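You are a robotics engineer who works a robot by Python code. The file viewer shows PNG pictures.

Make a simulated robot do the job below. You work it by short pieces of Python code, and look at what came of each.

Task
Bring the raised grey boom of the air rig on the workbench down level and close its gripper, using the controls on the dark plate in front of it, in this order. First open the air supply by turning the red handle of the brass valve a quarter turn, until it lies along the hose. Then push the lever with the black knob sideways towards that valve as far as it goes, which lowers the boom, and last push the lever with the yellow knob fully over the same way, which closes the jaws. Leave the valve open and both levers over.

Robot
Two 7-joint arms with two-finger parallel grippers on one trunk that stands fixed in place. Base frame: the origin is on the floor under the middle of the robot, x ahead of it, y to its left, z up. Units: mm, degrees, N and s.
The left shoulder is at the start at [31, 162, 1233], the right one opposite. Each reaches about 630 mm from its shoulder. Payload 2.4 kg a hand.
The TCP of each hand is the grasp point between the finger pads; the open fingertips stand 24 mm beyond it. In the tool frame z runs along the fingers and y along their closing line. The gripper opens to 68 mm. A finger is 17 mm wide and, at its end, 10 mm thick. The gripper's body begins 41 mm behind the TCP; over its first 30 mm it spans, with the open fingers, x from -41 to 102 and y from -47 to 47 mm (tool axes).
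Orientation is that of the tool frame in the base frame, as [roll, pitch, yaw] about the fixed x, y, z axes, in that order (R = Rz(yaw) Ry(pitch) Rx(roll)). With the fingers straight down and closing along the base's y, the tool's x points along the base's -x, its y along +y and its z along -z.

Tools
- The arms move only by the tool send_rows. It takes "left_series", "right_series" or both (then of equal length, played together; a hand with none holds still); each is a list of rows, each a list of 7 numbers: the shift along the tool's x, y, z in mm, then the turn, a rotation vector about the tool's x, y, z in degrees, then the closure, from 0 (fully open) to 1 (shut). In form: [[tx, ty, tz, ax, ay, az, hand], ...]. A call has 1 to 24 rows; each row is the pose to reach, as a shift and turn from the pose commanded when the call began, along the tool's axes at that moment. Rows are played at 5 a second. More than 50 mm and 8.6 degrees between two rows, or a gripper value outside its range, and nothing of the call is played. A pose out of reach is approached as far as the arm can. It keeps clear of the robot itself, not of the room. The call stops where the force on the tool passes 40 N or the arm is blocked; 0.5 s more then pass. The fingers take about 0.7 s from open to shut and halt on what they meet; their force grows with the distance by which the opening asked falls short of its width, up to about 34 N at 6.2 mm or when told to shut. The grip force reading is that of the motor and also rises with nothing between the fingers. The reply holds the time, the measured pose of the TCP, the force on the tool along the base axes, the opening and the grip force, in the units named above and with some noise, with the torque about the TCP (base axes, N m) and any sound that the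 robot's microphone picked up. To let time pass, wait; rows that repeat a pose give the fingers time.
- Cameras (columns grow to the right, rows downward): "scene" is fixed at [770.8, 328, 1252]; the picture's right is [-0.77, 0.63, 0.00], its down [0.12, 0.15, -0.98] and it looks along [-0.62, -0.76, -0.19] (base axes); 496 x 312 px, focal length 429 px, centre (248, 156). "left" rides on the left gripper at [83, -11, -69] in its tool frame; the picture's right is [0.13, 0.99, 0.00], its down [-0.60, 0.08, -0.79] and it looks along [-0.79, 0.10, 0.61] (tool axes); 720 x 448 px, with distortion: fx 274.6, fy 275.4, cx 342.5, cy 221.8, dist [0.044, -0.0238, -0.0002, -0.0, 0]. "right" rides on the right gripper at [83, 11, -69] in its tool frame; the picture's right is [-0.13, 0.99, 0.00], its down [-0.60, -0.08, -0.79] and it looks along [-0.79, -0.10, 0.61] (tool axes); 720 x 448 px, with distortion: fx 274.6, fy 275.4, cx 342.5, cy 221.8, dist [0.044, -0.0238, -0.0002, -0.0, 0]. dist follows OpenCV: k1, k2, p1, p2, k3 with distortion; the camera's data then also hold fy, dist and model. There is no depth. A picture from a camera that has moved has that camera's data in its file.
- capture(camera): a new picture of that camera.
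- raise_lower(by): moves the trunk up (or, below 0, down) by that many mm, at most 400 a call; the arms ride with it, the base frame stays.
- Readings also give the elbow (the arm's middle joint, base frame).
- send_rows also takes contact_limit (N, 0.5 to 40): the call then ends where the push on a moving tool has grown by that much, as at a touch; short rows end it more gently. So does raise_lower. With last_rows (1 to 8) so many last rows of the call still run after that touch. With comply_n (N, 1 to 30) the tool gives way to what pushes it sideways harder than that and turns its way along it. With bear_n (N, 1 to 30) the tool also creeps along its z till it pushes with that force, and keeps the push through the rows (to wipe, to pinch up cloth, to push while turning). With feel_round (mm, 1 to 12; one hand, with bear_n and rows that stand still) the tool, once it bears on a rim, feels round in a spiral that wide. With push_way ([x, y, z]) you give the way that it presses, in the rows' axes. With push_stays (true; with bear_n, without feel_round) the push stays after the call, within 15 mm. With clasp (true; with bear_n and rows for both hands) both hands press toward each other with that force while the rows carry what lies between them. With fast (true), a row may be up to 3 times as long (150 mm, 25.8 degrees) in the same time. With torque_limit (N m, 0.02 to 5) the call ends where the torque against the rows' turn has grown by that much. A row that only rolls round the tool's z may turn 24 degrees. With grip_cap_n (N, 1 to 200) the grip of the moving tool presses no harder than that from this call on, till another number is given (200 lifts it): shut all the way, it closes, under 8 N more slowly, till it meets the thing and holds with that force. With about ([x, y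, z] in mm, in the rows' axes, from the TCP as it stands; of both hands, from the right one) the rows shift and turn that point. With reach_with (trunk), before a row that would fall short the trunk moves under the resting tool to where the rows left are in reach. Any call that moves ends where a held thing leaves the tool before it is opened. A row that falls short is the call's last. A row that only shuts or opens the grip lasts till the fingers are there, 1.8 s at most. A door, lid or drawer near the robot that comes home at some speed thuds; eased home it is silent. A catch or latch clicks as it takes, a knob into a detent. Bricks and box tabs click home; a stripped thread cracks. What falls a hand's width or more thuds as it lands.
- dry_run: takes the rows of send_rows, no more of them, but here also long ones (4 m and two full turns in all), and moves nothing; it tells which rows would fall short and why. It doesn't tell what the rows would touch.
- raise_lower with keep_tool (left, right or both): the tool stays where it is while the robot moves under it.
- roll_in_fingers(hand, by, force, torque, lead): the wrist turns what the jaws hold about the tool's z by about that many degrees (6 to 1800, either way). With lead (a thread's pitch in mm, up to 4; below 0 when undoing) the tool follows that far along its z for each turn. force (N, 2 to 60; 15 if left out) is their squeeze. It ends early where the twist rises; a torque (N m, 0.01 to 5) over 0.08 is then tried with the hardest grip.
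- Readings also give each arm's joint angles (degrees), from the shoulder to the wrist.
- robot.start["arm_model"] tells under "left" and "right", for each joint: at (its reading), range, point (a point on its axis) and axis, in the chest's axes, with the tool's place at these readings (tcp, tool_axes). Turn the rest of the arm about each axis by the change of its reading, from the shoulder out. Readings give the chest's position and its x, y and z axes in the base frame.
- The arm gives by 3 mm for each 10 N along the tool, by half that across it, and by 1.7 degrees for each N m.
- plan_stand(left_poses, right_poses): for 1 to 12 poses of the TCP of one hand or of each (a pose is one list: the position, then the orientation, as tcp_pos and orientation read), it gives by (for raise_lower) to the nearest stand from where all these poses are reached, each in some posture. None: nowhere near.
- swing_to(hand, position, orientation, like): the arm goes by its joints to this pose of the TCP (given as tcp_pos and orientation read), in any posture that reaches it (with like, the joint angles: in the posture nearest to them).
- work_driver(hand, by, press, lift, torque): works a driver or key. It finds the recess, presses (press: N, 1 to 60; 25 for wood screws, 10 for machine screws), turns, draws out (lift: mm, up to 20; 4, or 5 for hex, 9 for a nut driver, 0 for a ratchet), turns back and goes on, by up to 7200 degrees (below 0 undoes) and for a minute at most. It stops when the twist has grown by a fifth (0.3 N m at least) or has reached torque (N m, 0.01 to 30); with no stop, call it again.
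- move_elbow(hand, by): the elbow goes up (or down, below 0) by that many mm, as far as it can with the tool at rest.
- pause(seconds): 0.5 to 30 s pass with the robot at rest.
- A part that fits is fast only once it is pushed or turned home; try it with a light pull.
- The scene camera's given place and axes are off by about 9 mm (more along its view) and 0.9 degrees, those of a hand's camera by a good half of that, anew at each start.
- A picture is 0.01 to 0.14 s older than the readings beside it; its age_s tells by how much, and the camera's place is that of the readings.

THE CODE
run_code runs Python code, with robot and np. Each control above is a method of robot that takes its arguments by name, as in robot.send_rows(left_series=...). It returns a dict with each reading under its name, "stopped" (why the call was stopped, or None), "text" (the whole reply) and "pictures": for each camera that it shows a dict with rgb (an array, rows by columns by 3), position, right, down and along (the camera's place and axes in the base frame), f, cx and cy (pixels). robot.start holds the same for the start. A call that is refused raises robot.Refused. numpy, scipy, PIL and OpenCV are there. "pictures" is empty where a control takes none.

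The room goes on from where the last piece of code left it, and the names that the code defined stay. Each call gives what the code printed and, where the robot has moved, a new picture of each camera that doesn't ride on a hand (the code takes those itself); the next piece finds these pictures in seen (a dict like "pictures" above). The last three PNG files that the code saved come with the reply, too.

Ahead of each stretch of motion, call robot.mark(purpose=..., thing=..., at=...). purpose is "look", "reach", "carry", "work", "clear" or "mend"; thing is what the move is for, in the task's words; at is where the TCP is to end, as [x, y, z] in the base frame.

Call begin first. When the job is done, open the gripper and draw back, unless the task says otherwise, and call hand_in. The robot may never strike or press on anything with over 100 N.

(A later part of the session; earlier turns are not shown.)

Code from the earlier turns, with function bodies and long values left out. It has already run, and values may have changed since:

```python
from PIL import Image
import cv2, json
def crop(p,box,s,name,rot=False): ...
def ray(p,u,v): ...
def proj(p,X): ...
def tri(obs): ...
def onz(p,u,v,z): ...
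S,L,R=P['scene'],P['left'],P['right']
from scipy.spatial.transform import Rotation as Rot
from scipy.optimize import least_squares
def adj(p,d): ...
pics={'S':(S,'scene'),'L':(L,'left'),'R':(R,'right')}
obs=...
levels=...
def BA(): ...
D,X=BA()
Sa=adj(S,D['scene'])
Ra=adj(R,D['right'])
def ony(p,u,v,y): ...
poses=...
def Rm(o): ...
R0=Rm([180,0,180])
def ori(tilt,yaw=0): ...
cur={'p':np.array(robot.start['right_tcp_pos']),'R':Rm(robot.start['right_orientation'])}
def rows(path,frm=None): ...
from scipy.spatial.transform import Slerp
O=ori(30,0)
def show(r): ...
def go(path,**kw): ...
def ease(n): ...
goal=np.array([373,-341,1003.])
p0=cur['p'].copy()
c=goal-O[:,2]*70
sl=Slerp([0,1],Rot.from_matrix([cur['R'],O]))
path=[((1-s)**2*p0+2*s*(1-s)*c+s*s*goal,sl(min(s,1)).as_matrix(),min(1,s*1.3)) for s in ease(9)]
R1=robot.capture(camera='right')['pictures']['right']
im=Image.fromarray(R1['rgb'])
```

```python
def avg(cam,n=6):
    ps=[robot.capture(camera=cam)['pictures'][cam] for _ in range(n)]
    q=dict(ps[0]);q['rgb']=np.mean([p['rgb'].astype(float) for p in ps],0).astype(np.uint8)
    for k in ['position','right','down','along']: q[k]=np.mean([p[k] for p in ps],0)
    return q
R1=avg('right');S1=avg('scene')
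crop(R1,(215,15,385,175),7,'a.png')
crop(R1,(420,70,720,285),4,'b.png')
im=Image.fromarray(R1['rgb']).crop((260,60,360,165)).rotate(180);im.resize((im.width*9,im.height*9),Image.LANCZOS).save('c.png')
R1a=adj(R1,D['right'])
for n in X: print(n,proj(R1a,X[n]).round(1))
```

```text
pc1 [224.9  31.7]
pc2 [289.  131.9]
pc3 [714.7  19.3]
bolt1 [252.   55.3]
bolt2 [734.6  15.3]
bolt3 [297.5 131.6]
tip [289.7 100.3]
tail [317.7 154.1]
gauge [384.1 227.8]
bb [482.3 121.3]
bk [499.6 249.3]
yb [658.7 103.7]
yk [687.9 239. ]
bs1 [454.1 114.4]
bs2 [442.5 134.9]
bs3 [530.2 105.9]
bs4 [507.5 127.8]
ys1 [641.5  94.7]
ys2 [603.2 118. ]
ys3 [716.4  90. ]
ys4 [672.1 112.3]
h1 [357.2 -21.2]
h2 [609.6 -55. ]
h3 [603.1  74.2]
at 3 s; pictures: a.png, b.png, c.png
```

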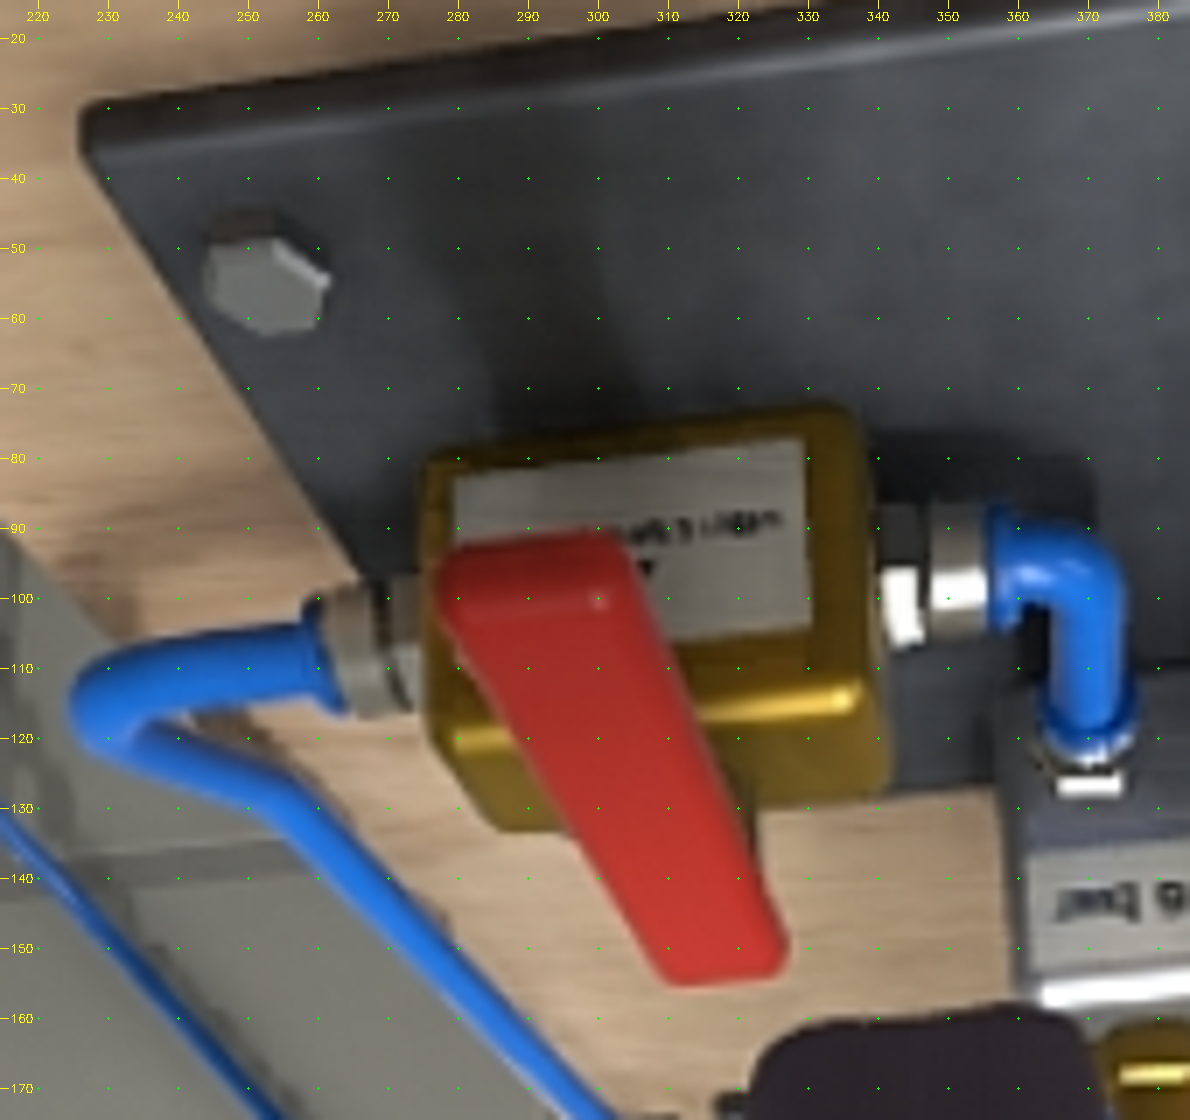

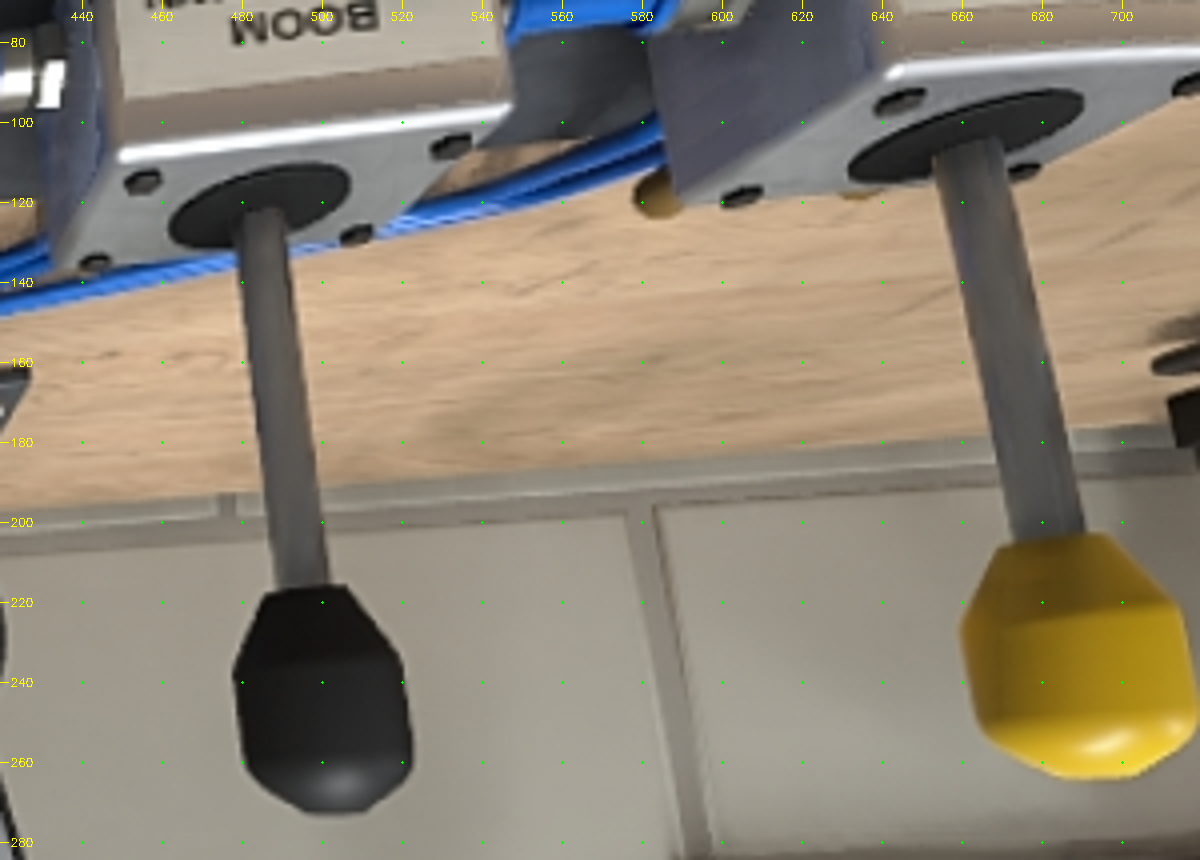

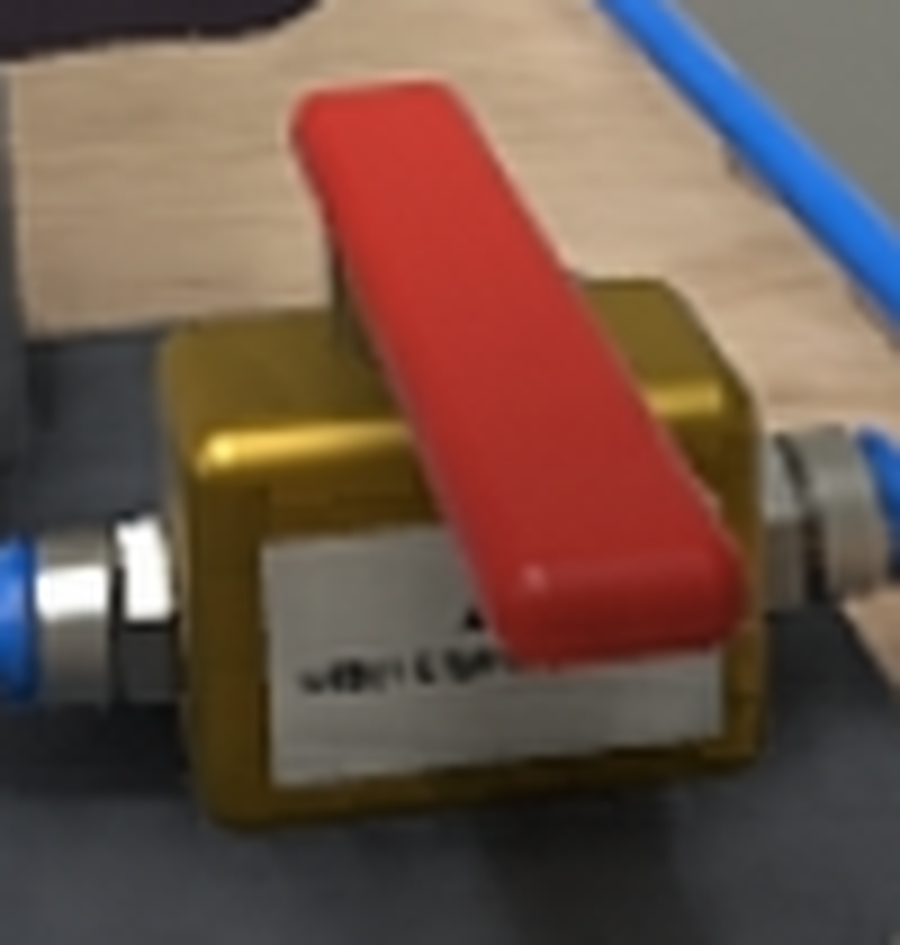

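```python
pics['R1']=(R1,'right')
for n,uv in {'bolt1':(252.6,55.5),'tip':(290.3,101.5),'tail':(318,154.7),'gauge':(384.7,228.3),'bb':(484.3,121),'bk':(501,250),'yb':(661,103.5),'yk':(690,241),'bs1':(455.2,115),'bs2':(443.3,135),'bs3':(532.3,106),'bs4':(508.7,128),'ys1':(644.5,95),'ys2':(605,118.5)}.items(): obs[n]['R1']=uv
D,X=BA()
Sa=adj(S,D['scene']);R1a=adj(R1,D['right'])
def onx(p,u,v,x):
    o,d=ray(p,u,v);return (o+d*(x-o[0])/d[0]).round(1)
print('handle end',[onx(R1a,u,v,X['tip'][0]) for u,v in [(277,98),(305,96),(290,91.5),(290,102.5)]])
print('knob',[onx(R1a,u,v,X['bk'][0]) for u,v in [(478,238),(520,235),(481,260),(523,256),(503,273),(496,217)]])
print('stem',ony(Sa,133.3,252.5,X['tail'][1]))
# finger outline in the tool frame
for u,v in [(322,170),(373,166),(320,200),(378,197),(314,205),(380,200),(307,280),(387,277),(345,160)]:
    o,d=ray(R1a,u,v);o=cur['R'].T@(o-cur['p']);d=cur['R'].T@d
    print((u,v),(o+d*(7.5-o[0])/d[0]).round(1))
print(proj(Sa,cur['p']),proj(Sa,cur['p']+cur['R'][:,2]*24))
crop(S1,(110,130,260,280),7,'a.png')
```

```text
cost 12.227793079258351 {'scene': array([1.51, 3.54, 1.71, 0.04, 0.71, 0.15]), 'left': array([-1.17,  0.61, -4.35,  0.44, -0.02,  0.03]), 'right': array([ 1.16, -1.07,  5.05, -0.41,  0.01, -0.46])}
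pc1 [ 409.5 -407.4  886. ]
pc2 [ 539.7 -409.   886.2]
pc3 [410.1 -90.3 886.1]
bolt1 [ 421.3 -396.1  893.4]
bolt2 [ 421.4 -101.8  893.5]
bolt3 [ 526.3 -396.4  893.5]
tip [ 395.  -365.8  942.4]
tail [ 467.3 -366.2  942.4]
gauge [ 504.9 -318.5  997.8]
bb [ 458.4 -248.8  933.8]
bk [ 458.7 -248.3 1021.4]
yb [ 458.5 -139.7  933.8]
yk [ 459.  -139.1 1021.7]
bs1 [ 444.1 -271.8  934.1]
bs2 [ 473.8 -271.8  934. ]
bs3 [ 444.  -226.1  934. ]
bs4 [ 473.6 -226.2  933.9]
ys1 [ 444.2 -162.4  934. ]
ys2 [ 473.7 -162.6  933.9]
ys3 [ 444.1 -116.6  934.2]
ys4 [ 473.9 -116.8  934. ]
h1 [ 392.6 -328.3  883.5]
h2 [ 392.6 -209.   883.4]
h3 [392.6 -89.2 883.5]
handle end [array([ 395. , -372.6,  939.9]), array([ 395. , -358.3,  940.5]), array([ 395. , -365.8,  937.2]), array([ 395., -366.,  943.])]
knob [array([ 458.7, -261.3, 1012.6]), array([ 458.7, -235.8, 1012.2]), array([ 458.7, -261.1, 1026.8]), array([ 458.7, -235.8, 1025.5]), array([ 458.7, -249. , 1035.6]), array([ 458.7, -248.7,  999.6])]
stem [ 458.5 -366.2  925. ]
(322, 170) [ 7.5 -6.8 15.2]
(373, 166) [ 7.5 13.1 14.8]
(320, 200) [ 7.5 -6.7 -0.5]
(378, 197) [ 7.5 13.9 -1.3]
(314, 205) [ 7.5 -8.8 -2.7]
(380, 200) [ 7.5 14.5 -2.7]
(307, 280) [  7.5  -8.8 -31.3]
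(387, 277) [  7.5  14.2 -31.6]
(345, 160) [ 7.5  2.2 19.8]
[180.63955579 205.11272089] [175.42643196 217.10557349]
at 3 s; pictures: a.png
```

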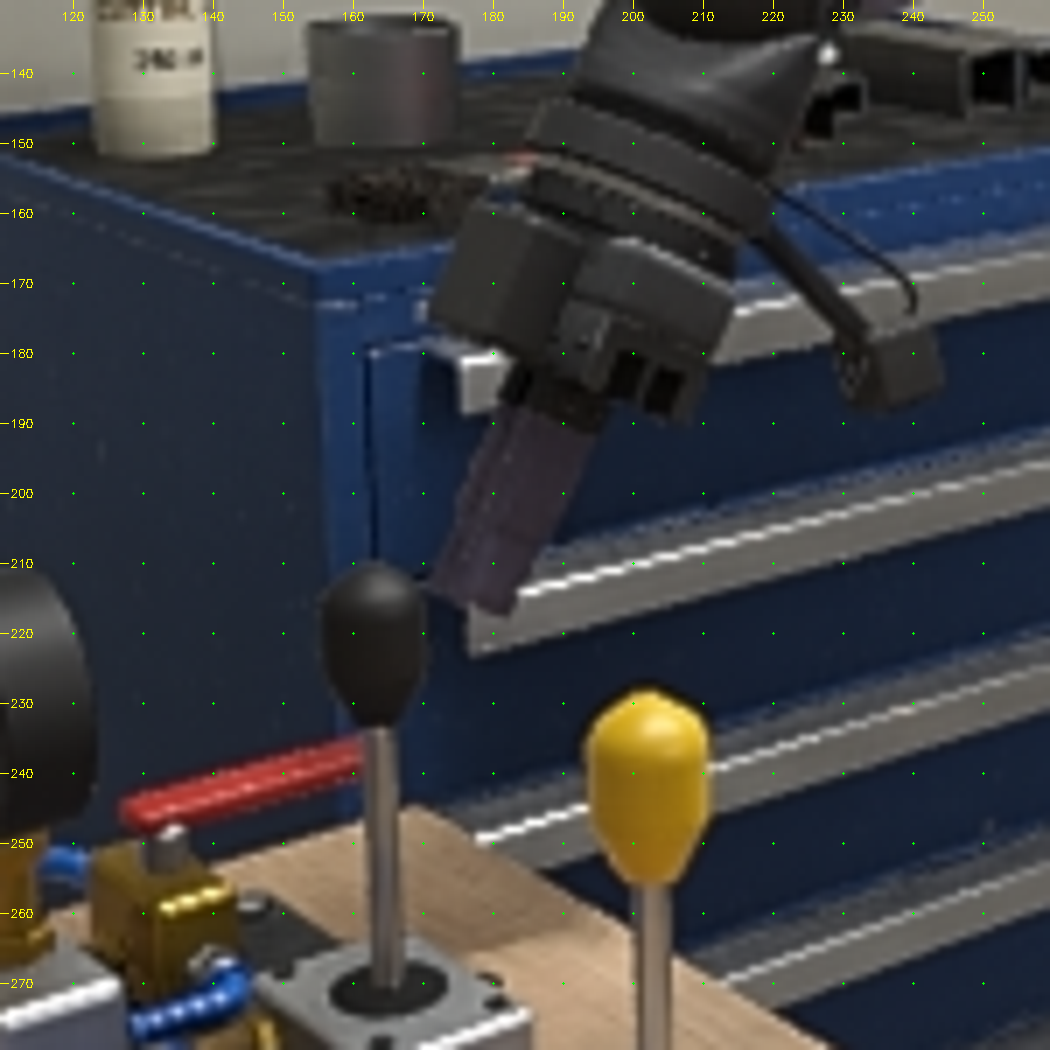

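```python
piv=np.array([459.5,-369.]);rc=52
def vp(th):
    t=np.radians(th);e=np.array([-np.cos(t),-np.sin(t)]);n=np.array([np.sin(t),-np.cos(t)])
    c=piv+rc*e-7*n+np.array([-9.8-2.3,10]);return np.array([*c,942.])
pre=vp(0)+[0,7,0]
p0=cur['p'].copy()
robot.mark(purpose='reach',thing='red handle of the brass valve',at=pre.tolist())
r=go([(p0+(pre-p0)*s,O,1) for s in ease(5)])
if r['stopped'] is None and np.linalg.norm(r['right_force'])<4:
    robot.mark(purpose='work',thing='red handle of the brass valve',at=vp(90).tolist())
    r=go([(vp(t),O,1) for t in [-3,0,3,7,12,17,22,27,32,37,42,47,52,57,62,67,72,77,81,84,86,88,90]],contact_limit=15)
R2=avg('right',2)
Image.fromarray(R2['rgb']).resize((1440,896),Image.LANCZOS).save('a.png')
```

```text
{'t': 4.5, 'stopped': None, 'right_tcp_pos': [394.0, -341.5, 942.9], 'right_orientation': [-179.7, 30.0, 180.0], 'right_force': [-0.3, 0.5, 0.8], 'right_ft_torque': [0.04, -0.02, 0.0], 'right_opening': 0.0, 'right_joint angles': [22.5, 64.8, -32.1, 91.9, 55.9, -52.4, 19.2], 'right_elbow': [90.0, -373.1, 1130.8], 'chest position': [16.1, -2.5, 1233.2]}
["right joints allow a turn about the tool's z of: [290.0, -200.0]"]
{'t': 9.5, 'stopped': None, 'right_tcp_pos': [438.8, -414.1, 940.2], 'right_orientation': [179.8, 29.9, 179.7], 'right_force': [-8.1, 3.5, -2.4], 'right_ft_torque': [-0.02, 0.11, 0.06], 'right_opening': 0.0, 'right_joint angles': [40.9, 53.4, -32.4, 54.8, 67.9, -53.9, -14.3], 'right_elbow': [143.4, -341.7, 1126.9], 'chest position': [15.3, -1.9, 1235.2]}
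["right joints allow a turn about the tool's z of: [250.0, -160.0]"]
at 9 s; pictures: scene, a.png
```

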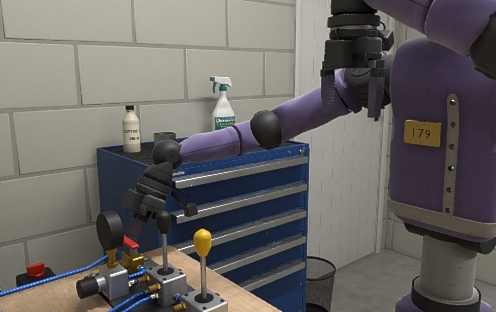

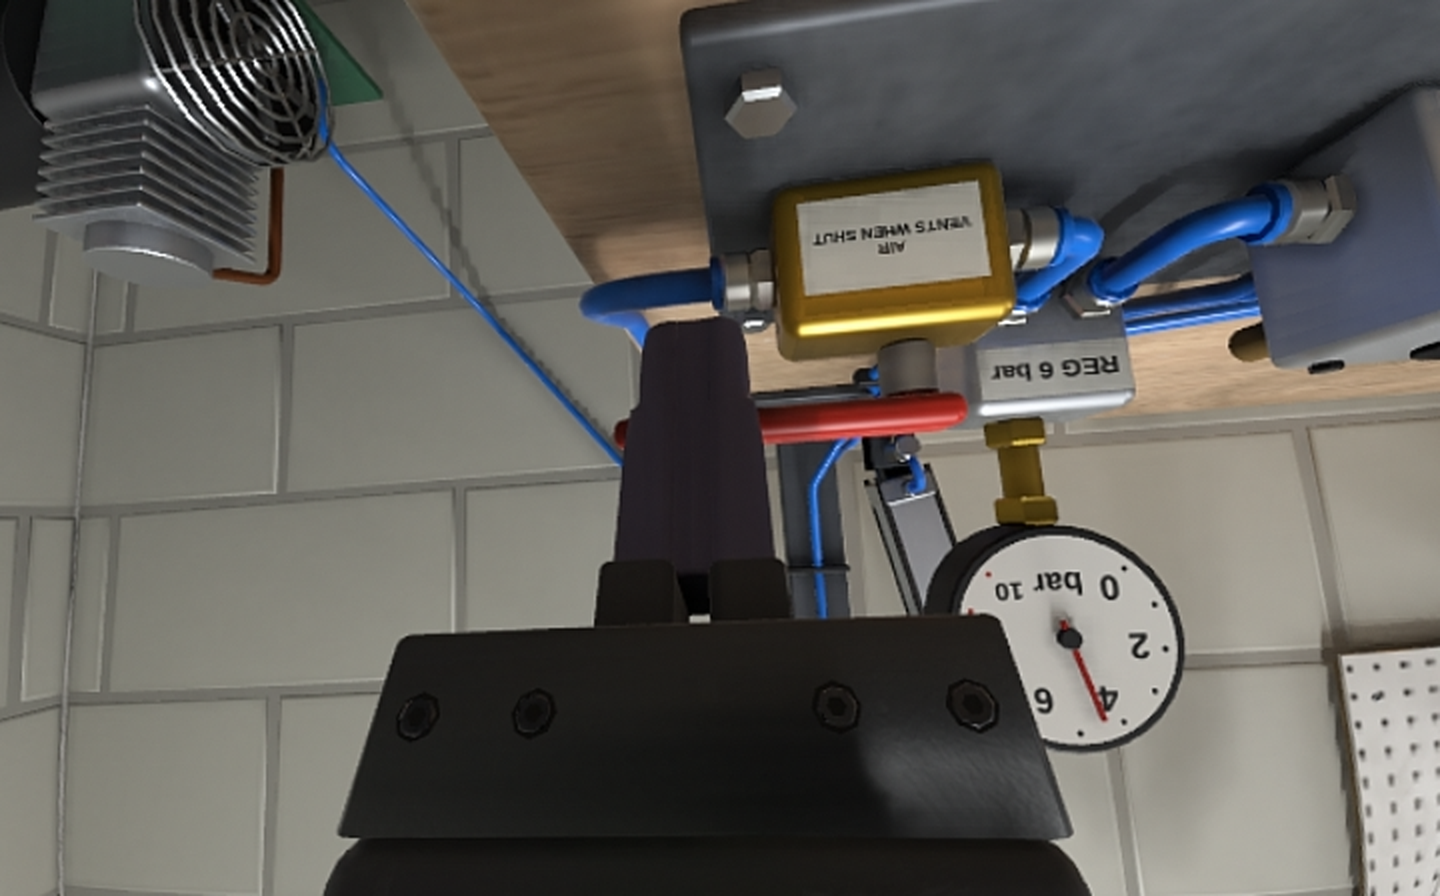

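```python
L2=avg('left',4);S2=avg('scene',4);R2=avg('right',4)
def overlay(p,box,s,name,segs):
    im=Image.fromarray(p['rgb']).crop(box);a=np.array(im.resize((im.width*s,im.height*s),Image.BICUBIC)).copy()
    for pts,col in segs:
        q=np.array([(proj(p,x)-box[:2]+0.5)*s for x in pts]).astype(np.int32)
        cv2.polylines(a,[q],False,col,1,cv2.LINE_AA)
    Image.fromarray(a).save(name)
def hbox(th,z=942):
    t=np.radians(th);e=np.array([-np.cos(t),-np.sin(t),0]);n=np.array([np.sin(t),-np.cos(t),0]);c=np.array([458.7,-366.2,z])
    return [c+a*e+b*n for a,b in [(-9,7),(64,7),(64,-7),(-9,-7),(-9,7)]]
sg=[(hbox(90),(0,255,0)),(hbox(80),(0,255,255))]
overlay(adj(L2,D['left']),(20,80,140,170),9,'a.png',sg)
overlay(adj(S2,D['scene']),(100,215,170,280),13,'b.png',sg)
overlay(adj(R2,D['right']),(280,130,620,390),4,'c.png',sg)
```

```text
at 9 s; pictures: a.png, b.png, c.png
```

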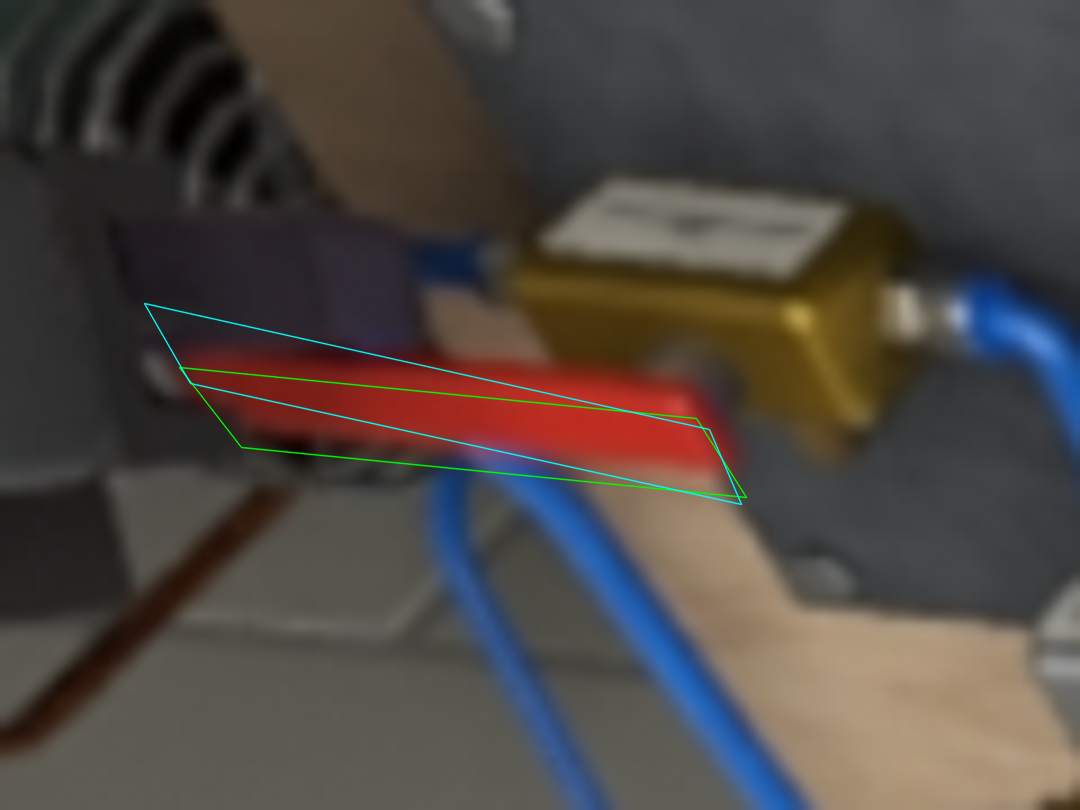

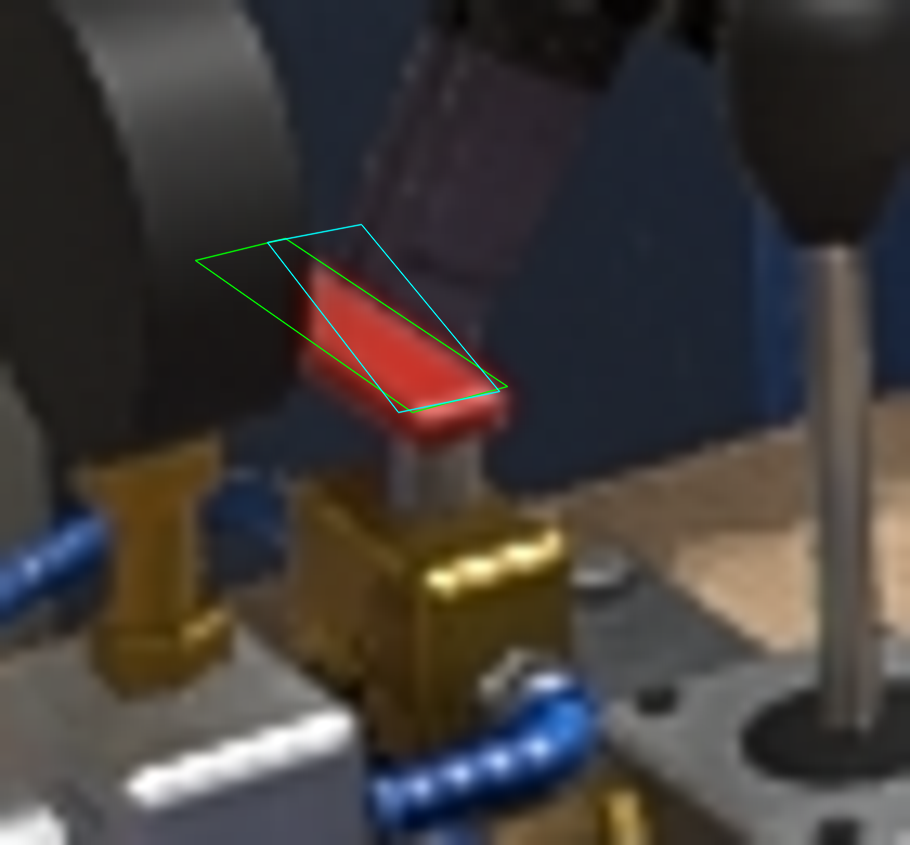

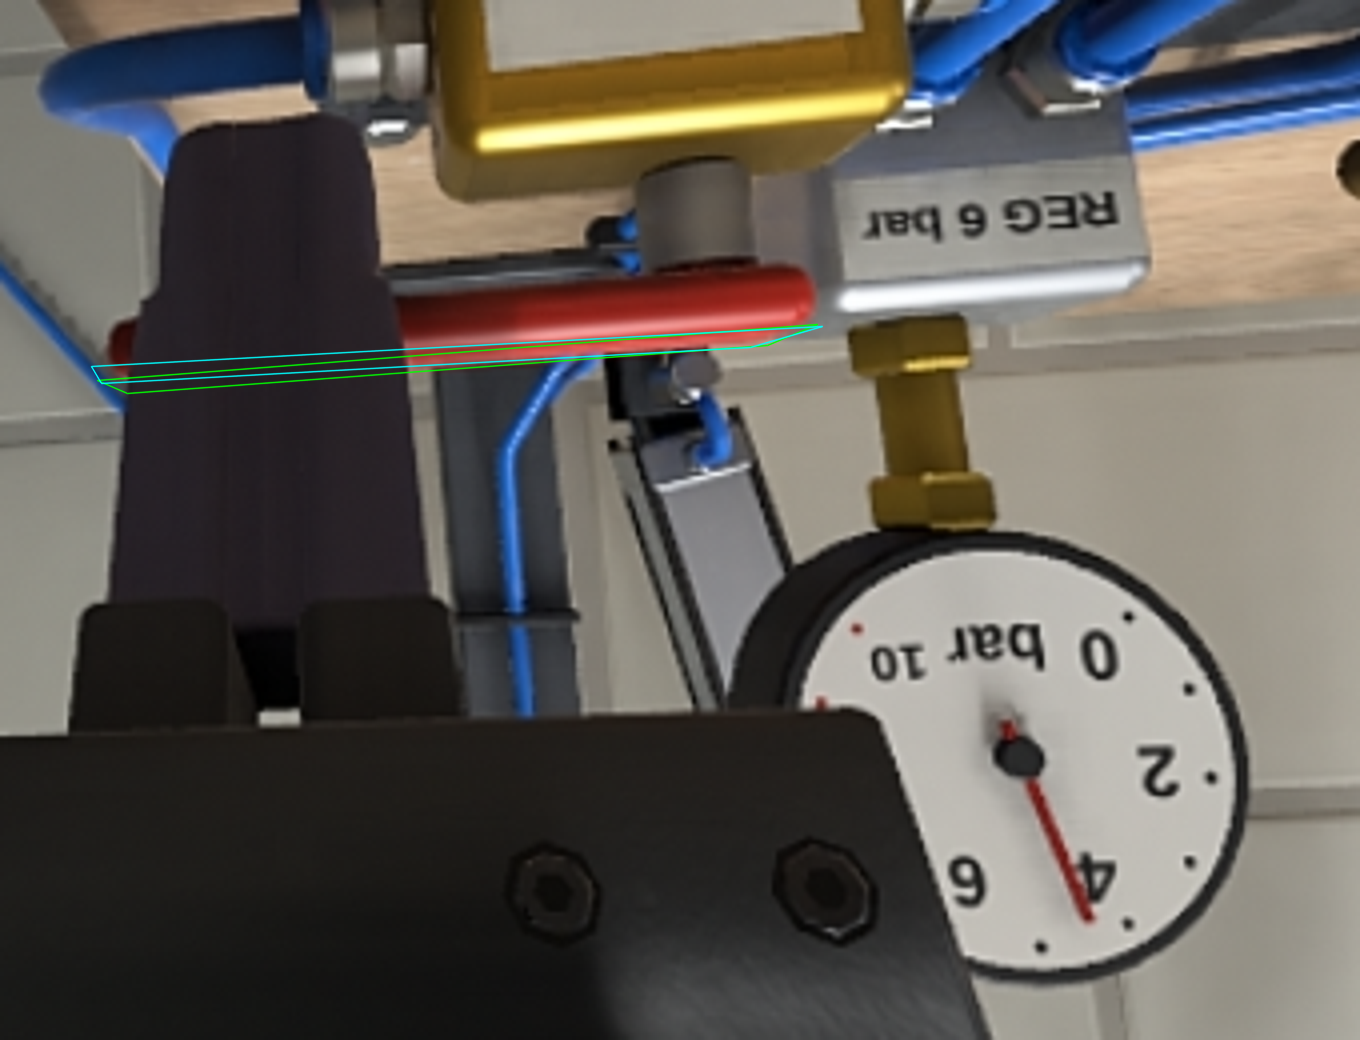

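```python
from scipy.interpolate import CubicSpline
def spline(pts,n):
    pts=np.array(pts,float);d=np.r_[0,np.cumsum(np.linalg.norm(np.diff(pts,axis=0),axis=1))]
    return CubicSpline(d/d[-1],pts,bc_type='natural')(ease(n))
cur['p']=cur['p']+[1.5,0,0.5]
pts=spline([cur['p'],(418,-405,965),(402,-330,1015),(410,-250,1040),(430,-220,1038),(456,-217,1025)],14)
print(pts.round(0))
path=[(p,O,1) for p in pts]
print(robot.dry_run(right_series=rows(path))['text'])
robot.mark(purpose='reach',thing='lever with the black knob',at=pts[-1].tolist())
r=go(path)
R3=avg('right',2);L3=avg('left',2);S3=avg('scene',2)
Image.fromarray(R3['rgb']).resize((1440,896),Image.LANCZOS).save('a.png')
Image.fromarray(L3['rgb']).resize((1440,896),Image.LANCZOS).save('b.png')
crop(S3,(90,150,260,312),6,'c.png')
```

```text
[[ 434. -412.  948.]
 [ 424. -409.  958.]
 [ 414. -401.  970.]
 [ 407. -388.  983.]
 [ 404. -368.  996.]
 [ 402. -344. 1009.]
 [ 402. -319. 1020.]
 [ 402. -294. 1030.]
 [ 404. -271. 1036.]
 [ 411. -248. 1040.]
 [ 421. -228. 1040.]
 [ 434. -218. 1036.]
 [ 447. -217. 1030.]
 [ 456. -217. 1025.]]
every row is in reach
{'t': 12.5, 'stopped': None, 'right_tcp_pos': [456.4, -215.5, 1026.9], 'right_orientation': [179.9, 30.1, -179.8], 'right_force': [-0.5, 0.5, 0.0], 'right_ft_torque': [-0.01, -0.01, -0.02], 'right_opening': 0.0, 'right_joint angles': [48.3, 43.9, -39.9, 96.5, 43.6, -81.6, 32.7], 'right_elbow': [177.1, -315.8, 1120.7], 'chest position': [18.5, -1.9, 1233.2]}
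["right joints allow a turn about the tool's z of: [210.0, -220.0]"]
at 13 s; pictures: scene, a.png, b.png, c.png
```

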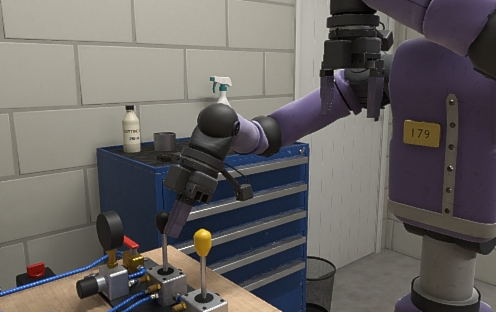

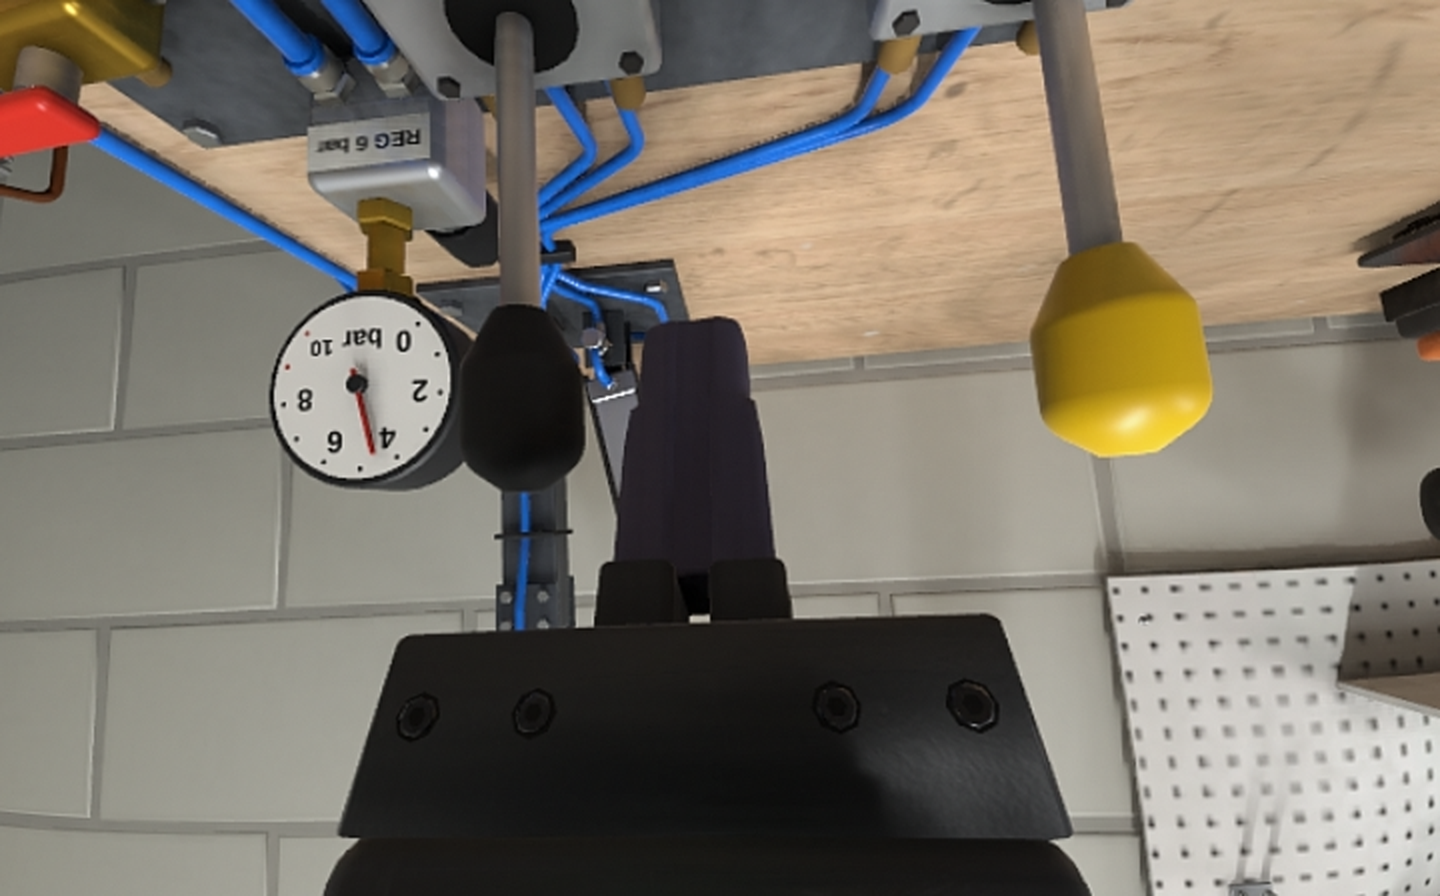

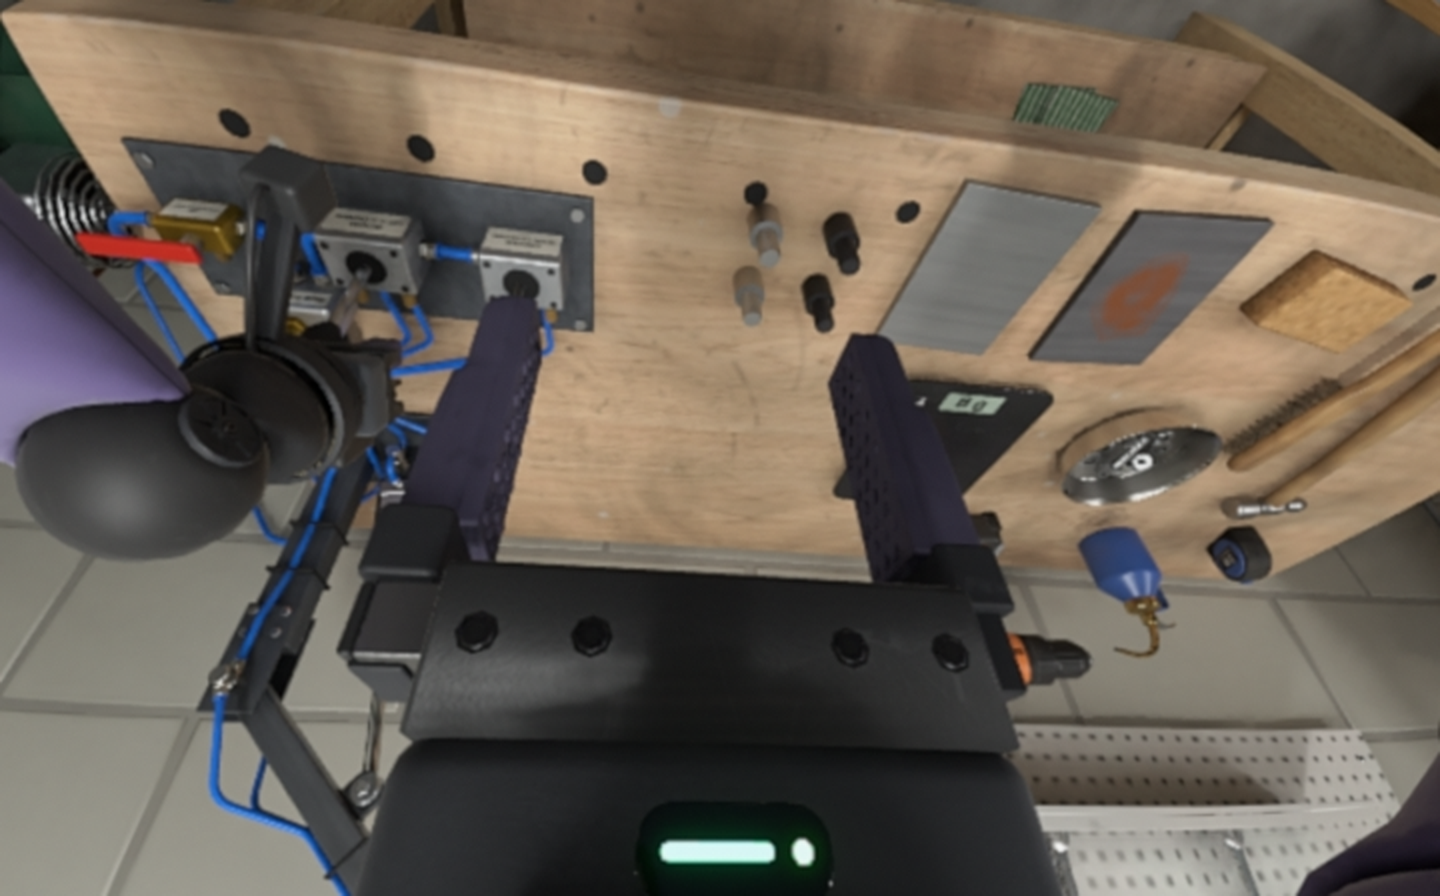

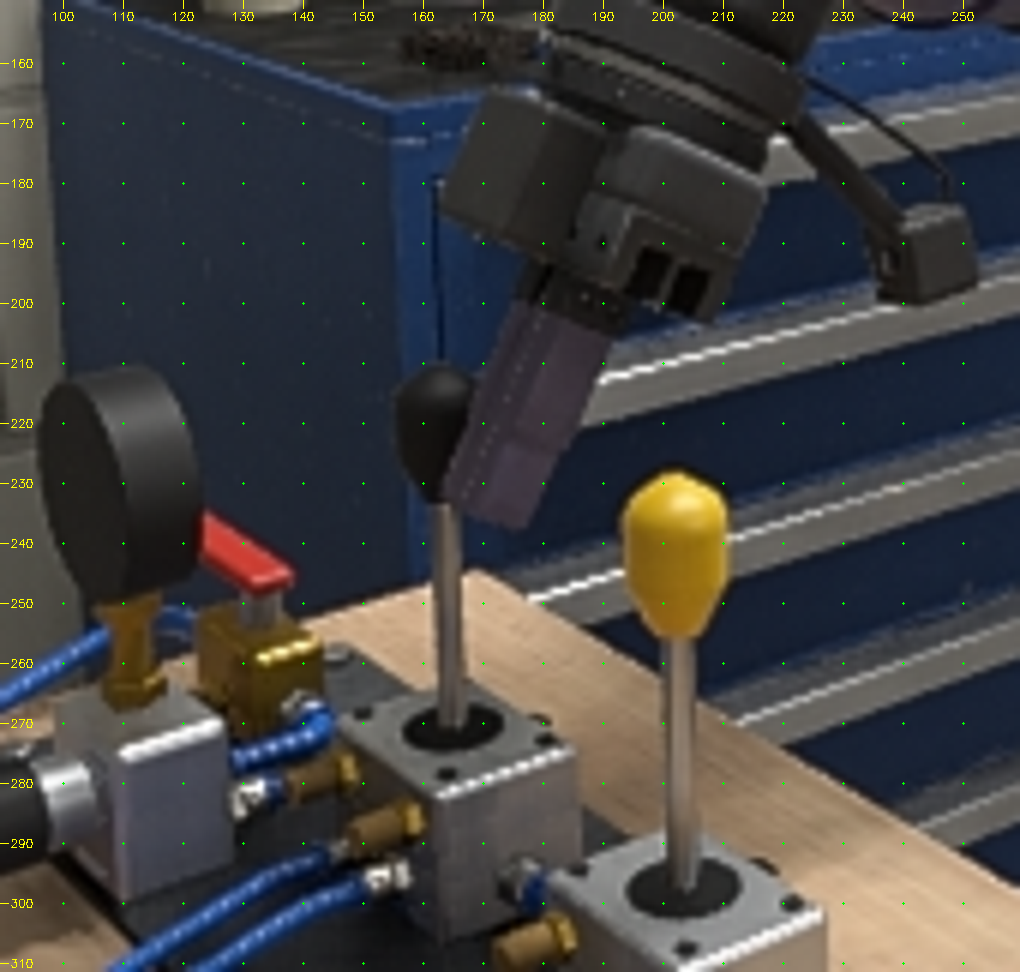

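```python
pics['R3']=(R3,'right');pics['R2']=(R2,'right')
for n,uv in {'gauge':(178.3,191.3),'bk':(261.5,205),'yk':(560,182),'bs2':(224,43.5),'bs4':(315.3,31.3),'ys2':(453,11),'bolt3':(99.5,67)}.items(): obs[n]['R3']=uv
for n,uv in {'gauge':(534.2,318.7),'bolt1':(380,56),'bs1':(662,183.5)}.items(): obs[n]['R2']=uv
D,X=BA()
for n in ['bk','yk']: print(n,(cur['R'].T@(X[n]-cur['p'])).round(1))
R3a=adj(R3,D['right'])
for u,v in [(322,170),(373,166),(345,160)]:
    o,d=ray(R3a,u,v);o=cur['R'].T@(o-cur['p']);d=cur['R'].T@d
    print((u,v),(o+d*(7.5-o[0])/d[0]).round(1))
La=adj(L,D['left'])
print('post clamp',tri([(La,(143,288)),(R3a,(262,267))]), 'top',onx(La,112,341,735), onx(La,172,430,745))
```

```text
cost 282.9495233047894 {'scene': array([ 0.8 ,  5.22, -4.72,  0.06,  0.81,  0.16]), 'left': array([ 0.73,  1.1 , -6.69,  0.47,  0.02,  0.16]), 'right': array([-1.6 , -4.  ,  3.89, -0.6 ,  0.22, -0.27])}
pc1 [ 409.4 -408.9  882.6]
pc2 [ 541.  -410.5  882.7]
pc3 [410.7 -88.4 882.7]
bolt1 [ 420.5 -396.9  890.2]
bolt2 [ 422.1 -100.1  890.2]
bolt3 [ 527.4 -397.5  890.1]
tip [ 395.2 -367.9  938.9]
tail [ 468.1 -367.9  939.2]
gauge [ 506.2 -319.2  995.1]
bb [ 459.4 -249.1  930.7]
bk [ 459.  -249.1 1018.1]
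yb [ 459.4 -138.4  930.9]
yk [ 459.1 -137.9 1018.4]
bs1 [ 466.1 -279.2  930.9]
bs2 [ 475.  -272.4  931.1]
bs3 [ 444.8 -226.1  930.9]
bs4 [ 474.9 -226.1  931. ]
ys1 [ 444.9 -161.5  931.1]
ys2 [ 474.7 -161.7  931. ]
ys3 [ 445.1 -115.2  931.2]
ys4 [ 475.2 -115.4  931.1]
h1 [ 392.7 -329.2  879.8]
h2 [ 392.9 -208.7  879.7]
h3 [393.1 -87.3 879.8]
bk [  2.3 -33.6   8.8]
yk [ 1.7 77.6  9. ]
(322, 170) [ 7.5 -8.8 21.5]
(373, 166) [ 7.5 11.9 21.2]
(345, 160) [ 7.5  0.7 26.3]
post clamp (array([ 746. , -367.6, 1049.3]), [2.1, 2.1]) top [ 735.  -372.7 1150.9] [ 745.  -236.7 1272.2]
at 13 s; pictures: none, as the robot has not moved
```

```python
del obs['bs1']['R2']
def lever_path(yk,dmax):
    out=[]
    for d in np.arange(-6,dmax+0.1,4):
        drop=100-np.sqrt(100**2-max(d,0)**2)
        out.append((np.array([454.5,yk+23-d,1025-0.8*drop]),O,1))
    return out
path=lever_path(-249,62)
robot.mark(purpose='work',thing='lever with the black knob',at=[454.5,-272,1016])
r=go(path,contact_limit=14)
R4=avg('right',2);L4=avg('left',2);S4=avg('scene',2)
Image.fromarray(R4['rgb']).resize((1440,896),Image.LANCZOS).save('a.png')
Image.fromarray(L4['rgb']).resize((1440,896),Image.LANCZOS).save('b.png')
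crop(S4,(90,150,260,312),6,'c.png')
```

```text
{'t': 16.1, 'stopped': "stopped in row 15 (right hand): the force on the tool changed by as much as was asked; the commanded pose now lies on the row's line, as far along as the tool got", 'right_tcp_pos': [454.2, -264.8, 1018.3], 'right_orientation': [179.4, 30.3, 180.0], 'right_force': [0.5, 7.9, 4.6], 'right_ft_torque': [0.13, 0.0, 0.05], 'right_opening': 0.0, 'right_joint angles': [45.0, 50.5, -35.9, 92.5, 49.8, -75.3, 24.6], 'right_elbow': [152.7, -338.3, 1126.7], 'chest position': [16.5, -0.2, 1234.4]}
["right joints allow a turn about the tool's z of: [230.0, -210.0]", 'heard: click', "stopped in row 15 (right hand): the force on the tool changed by as much as was asked; the commanded pose now lies on the row's line, as far along as the tool got"]
at 17 s; pictures: scene, a.png, b.png, c.png
```

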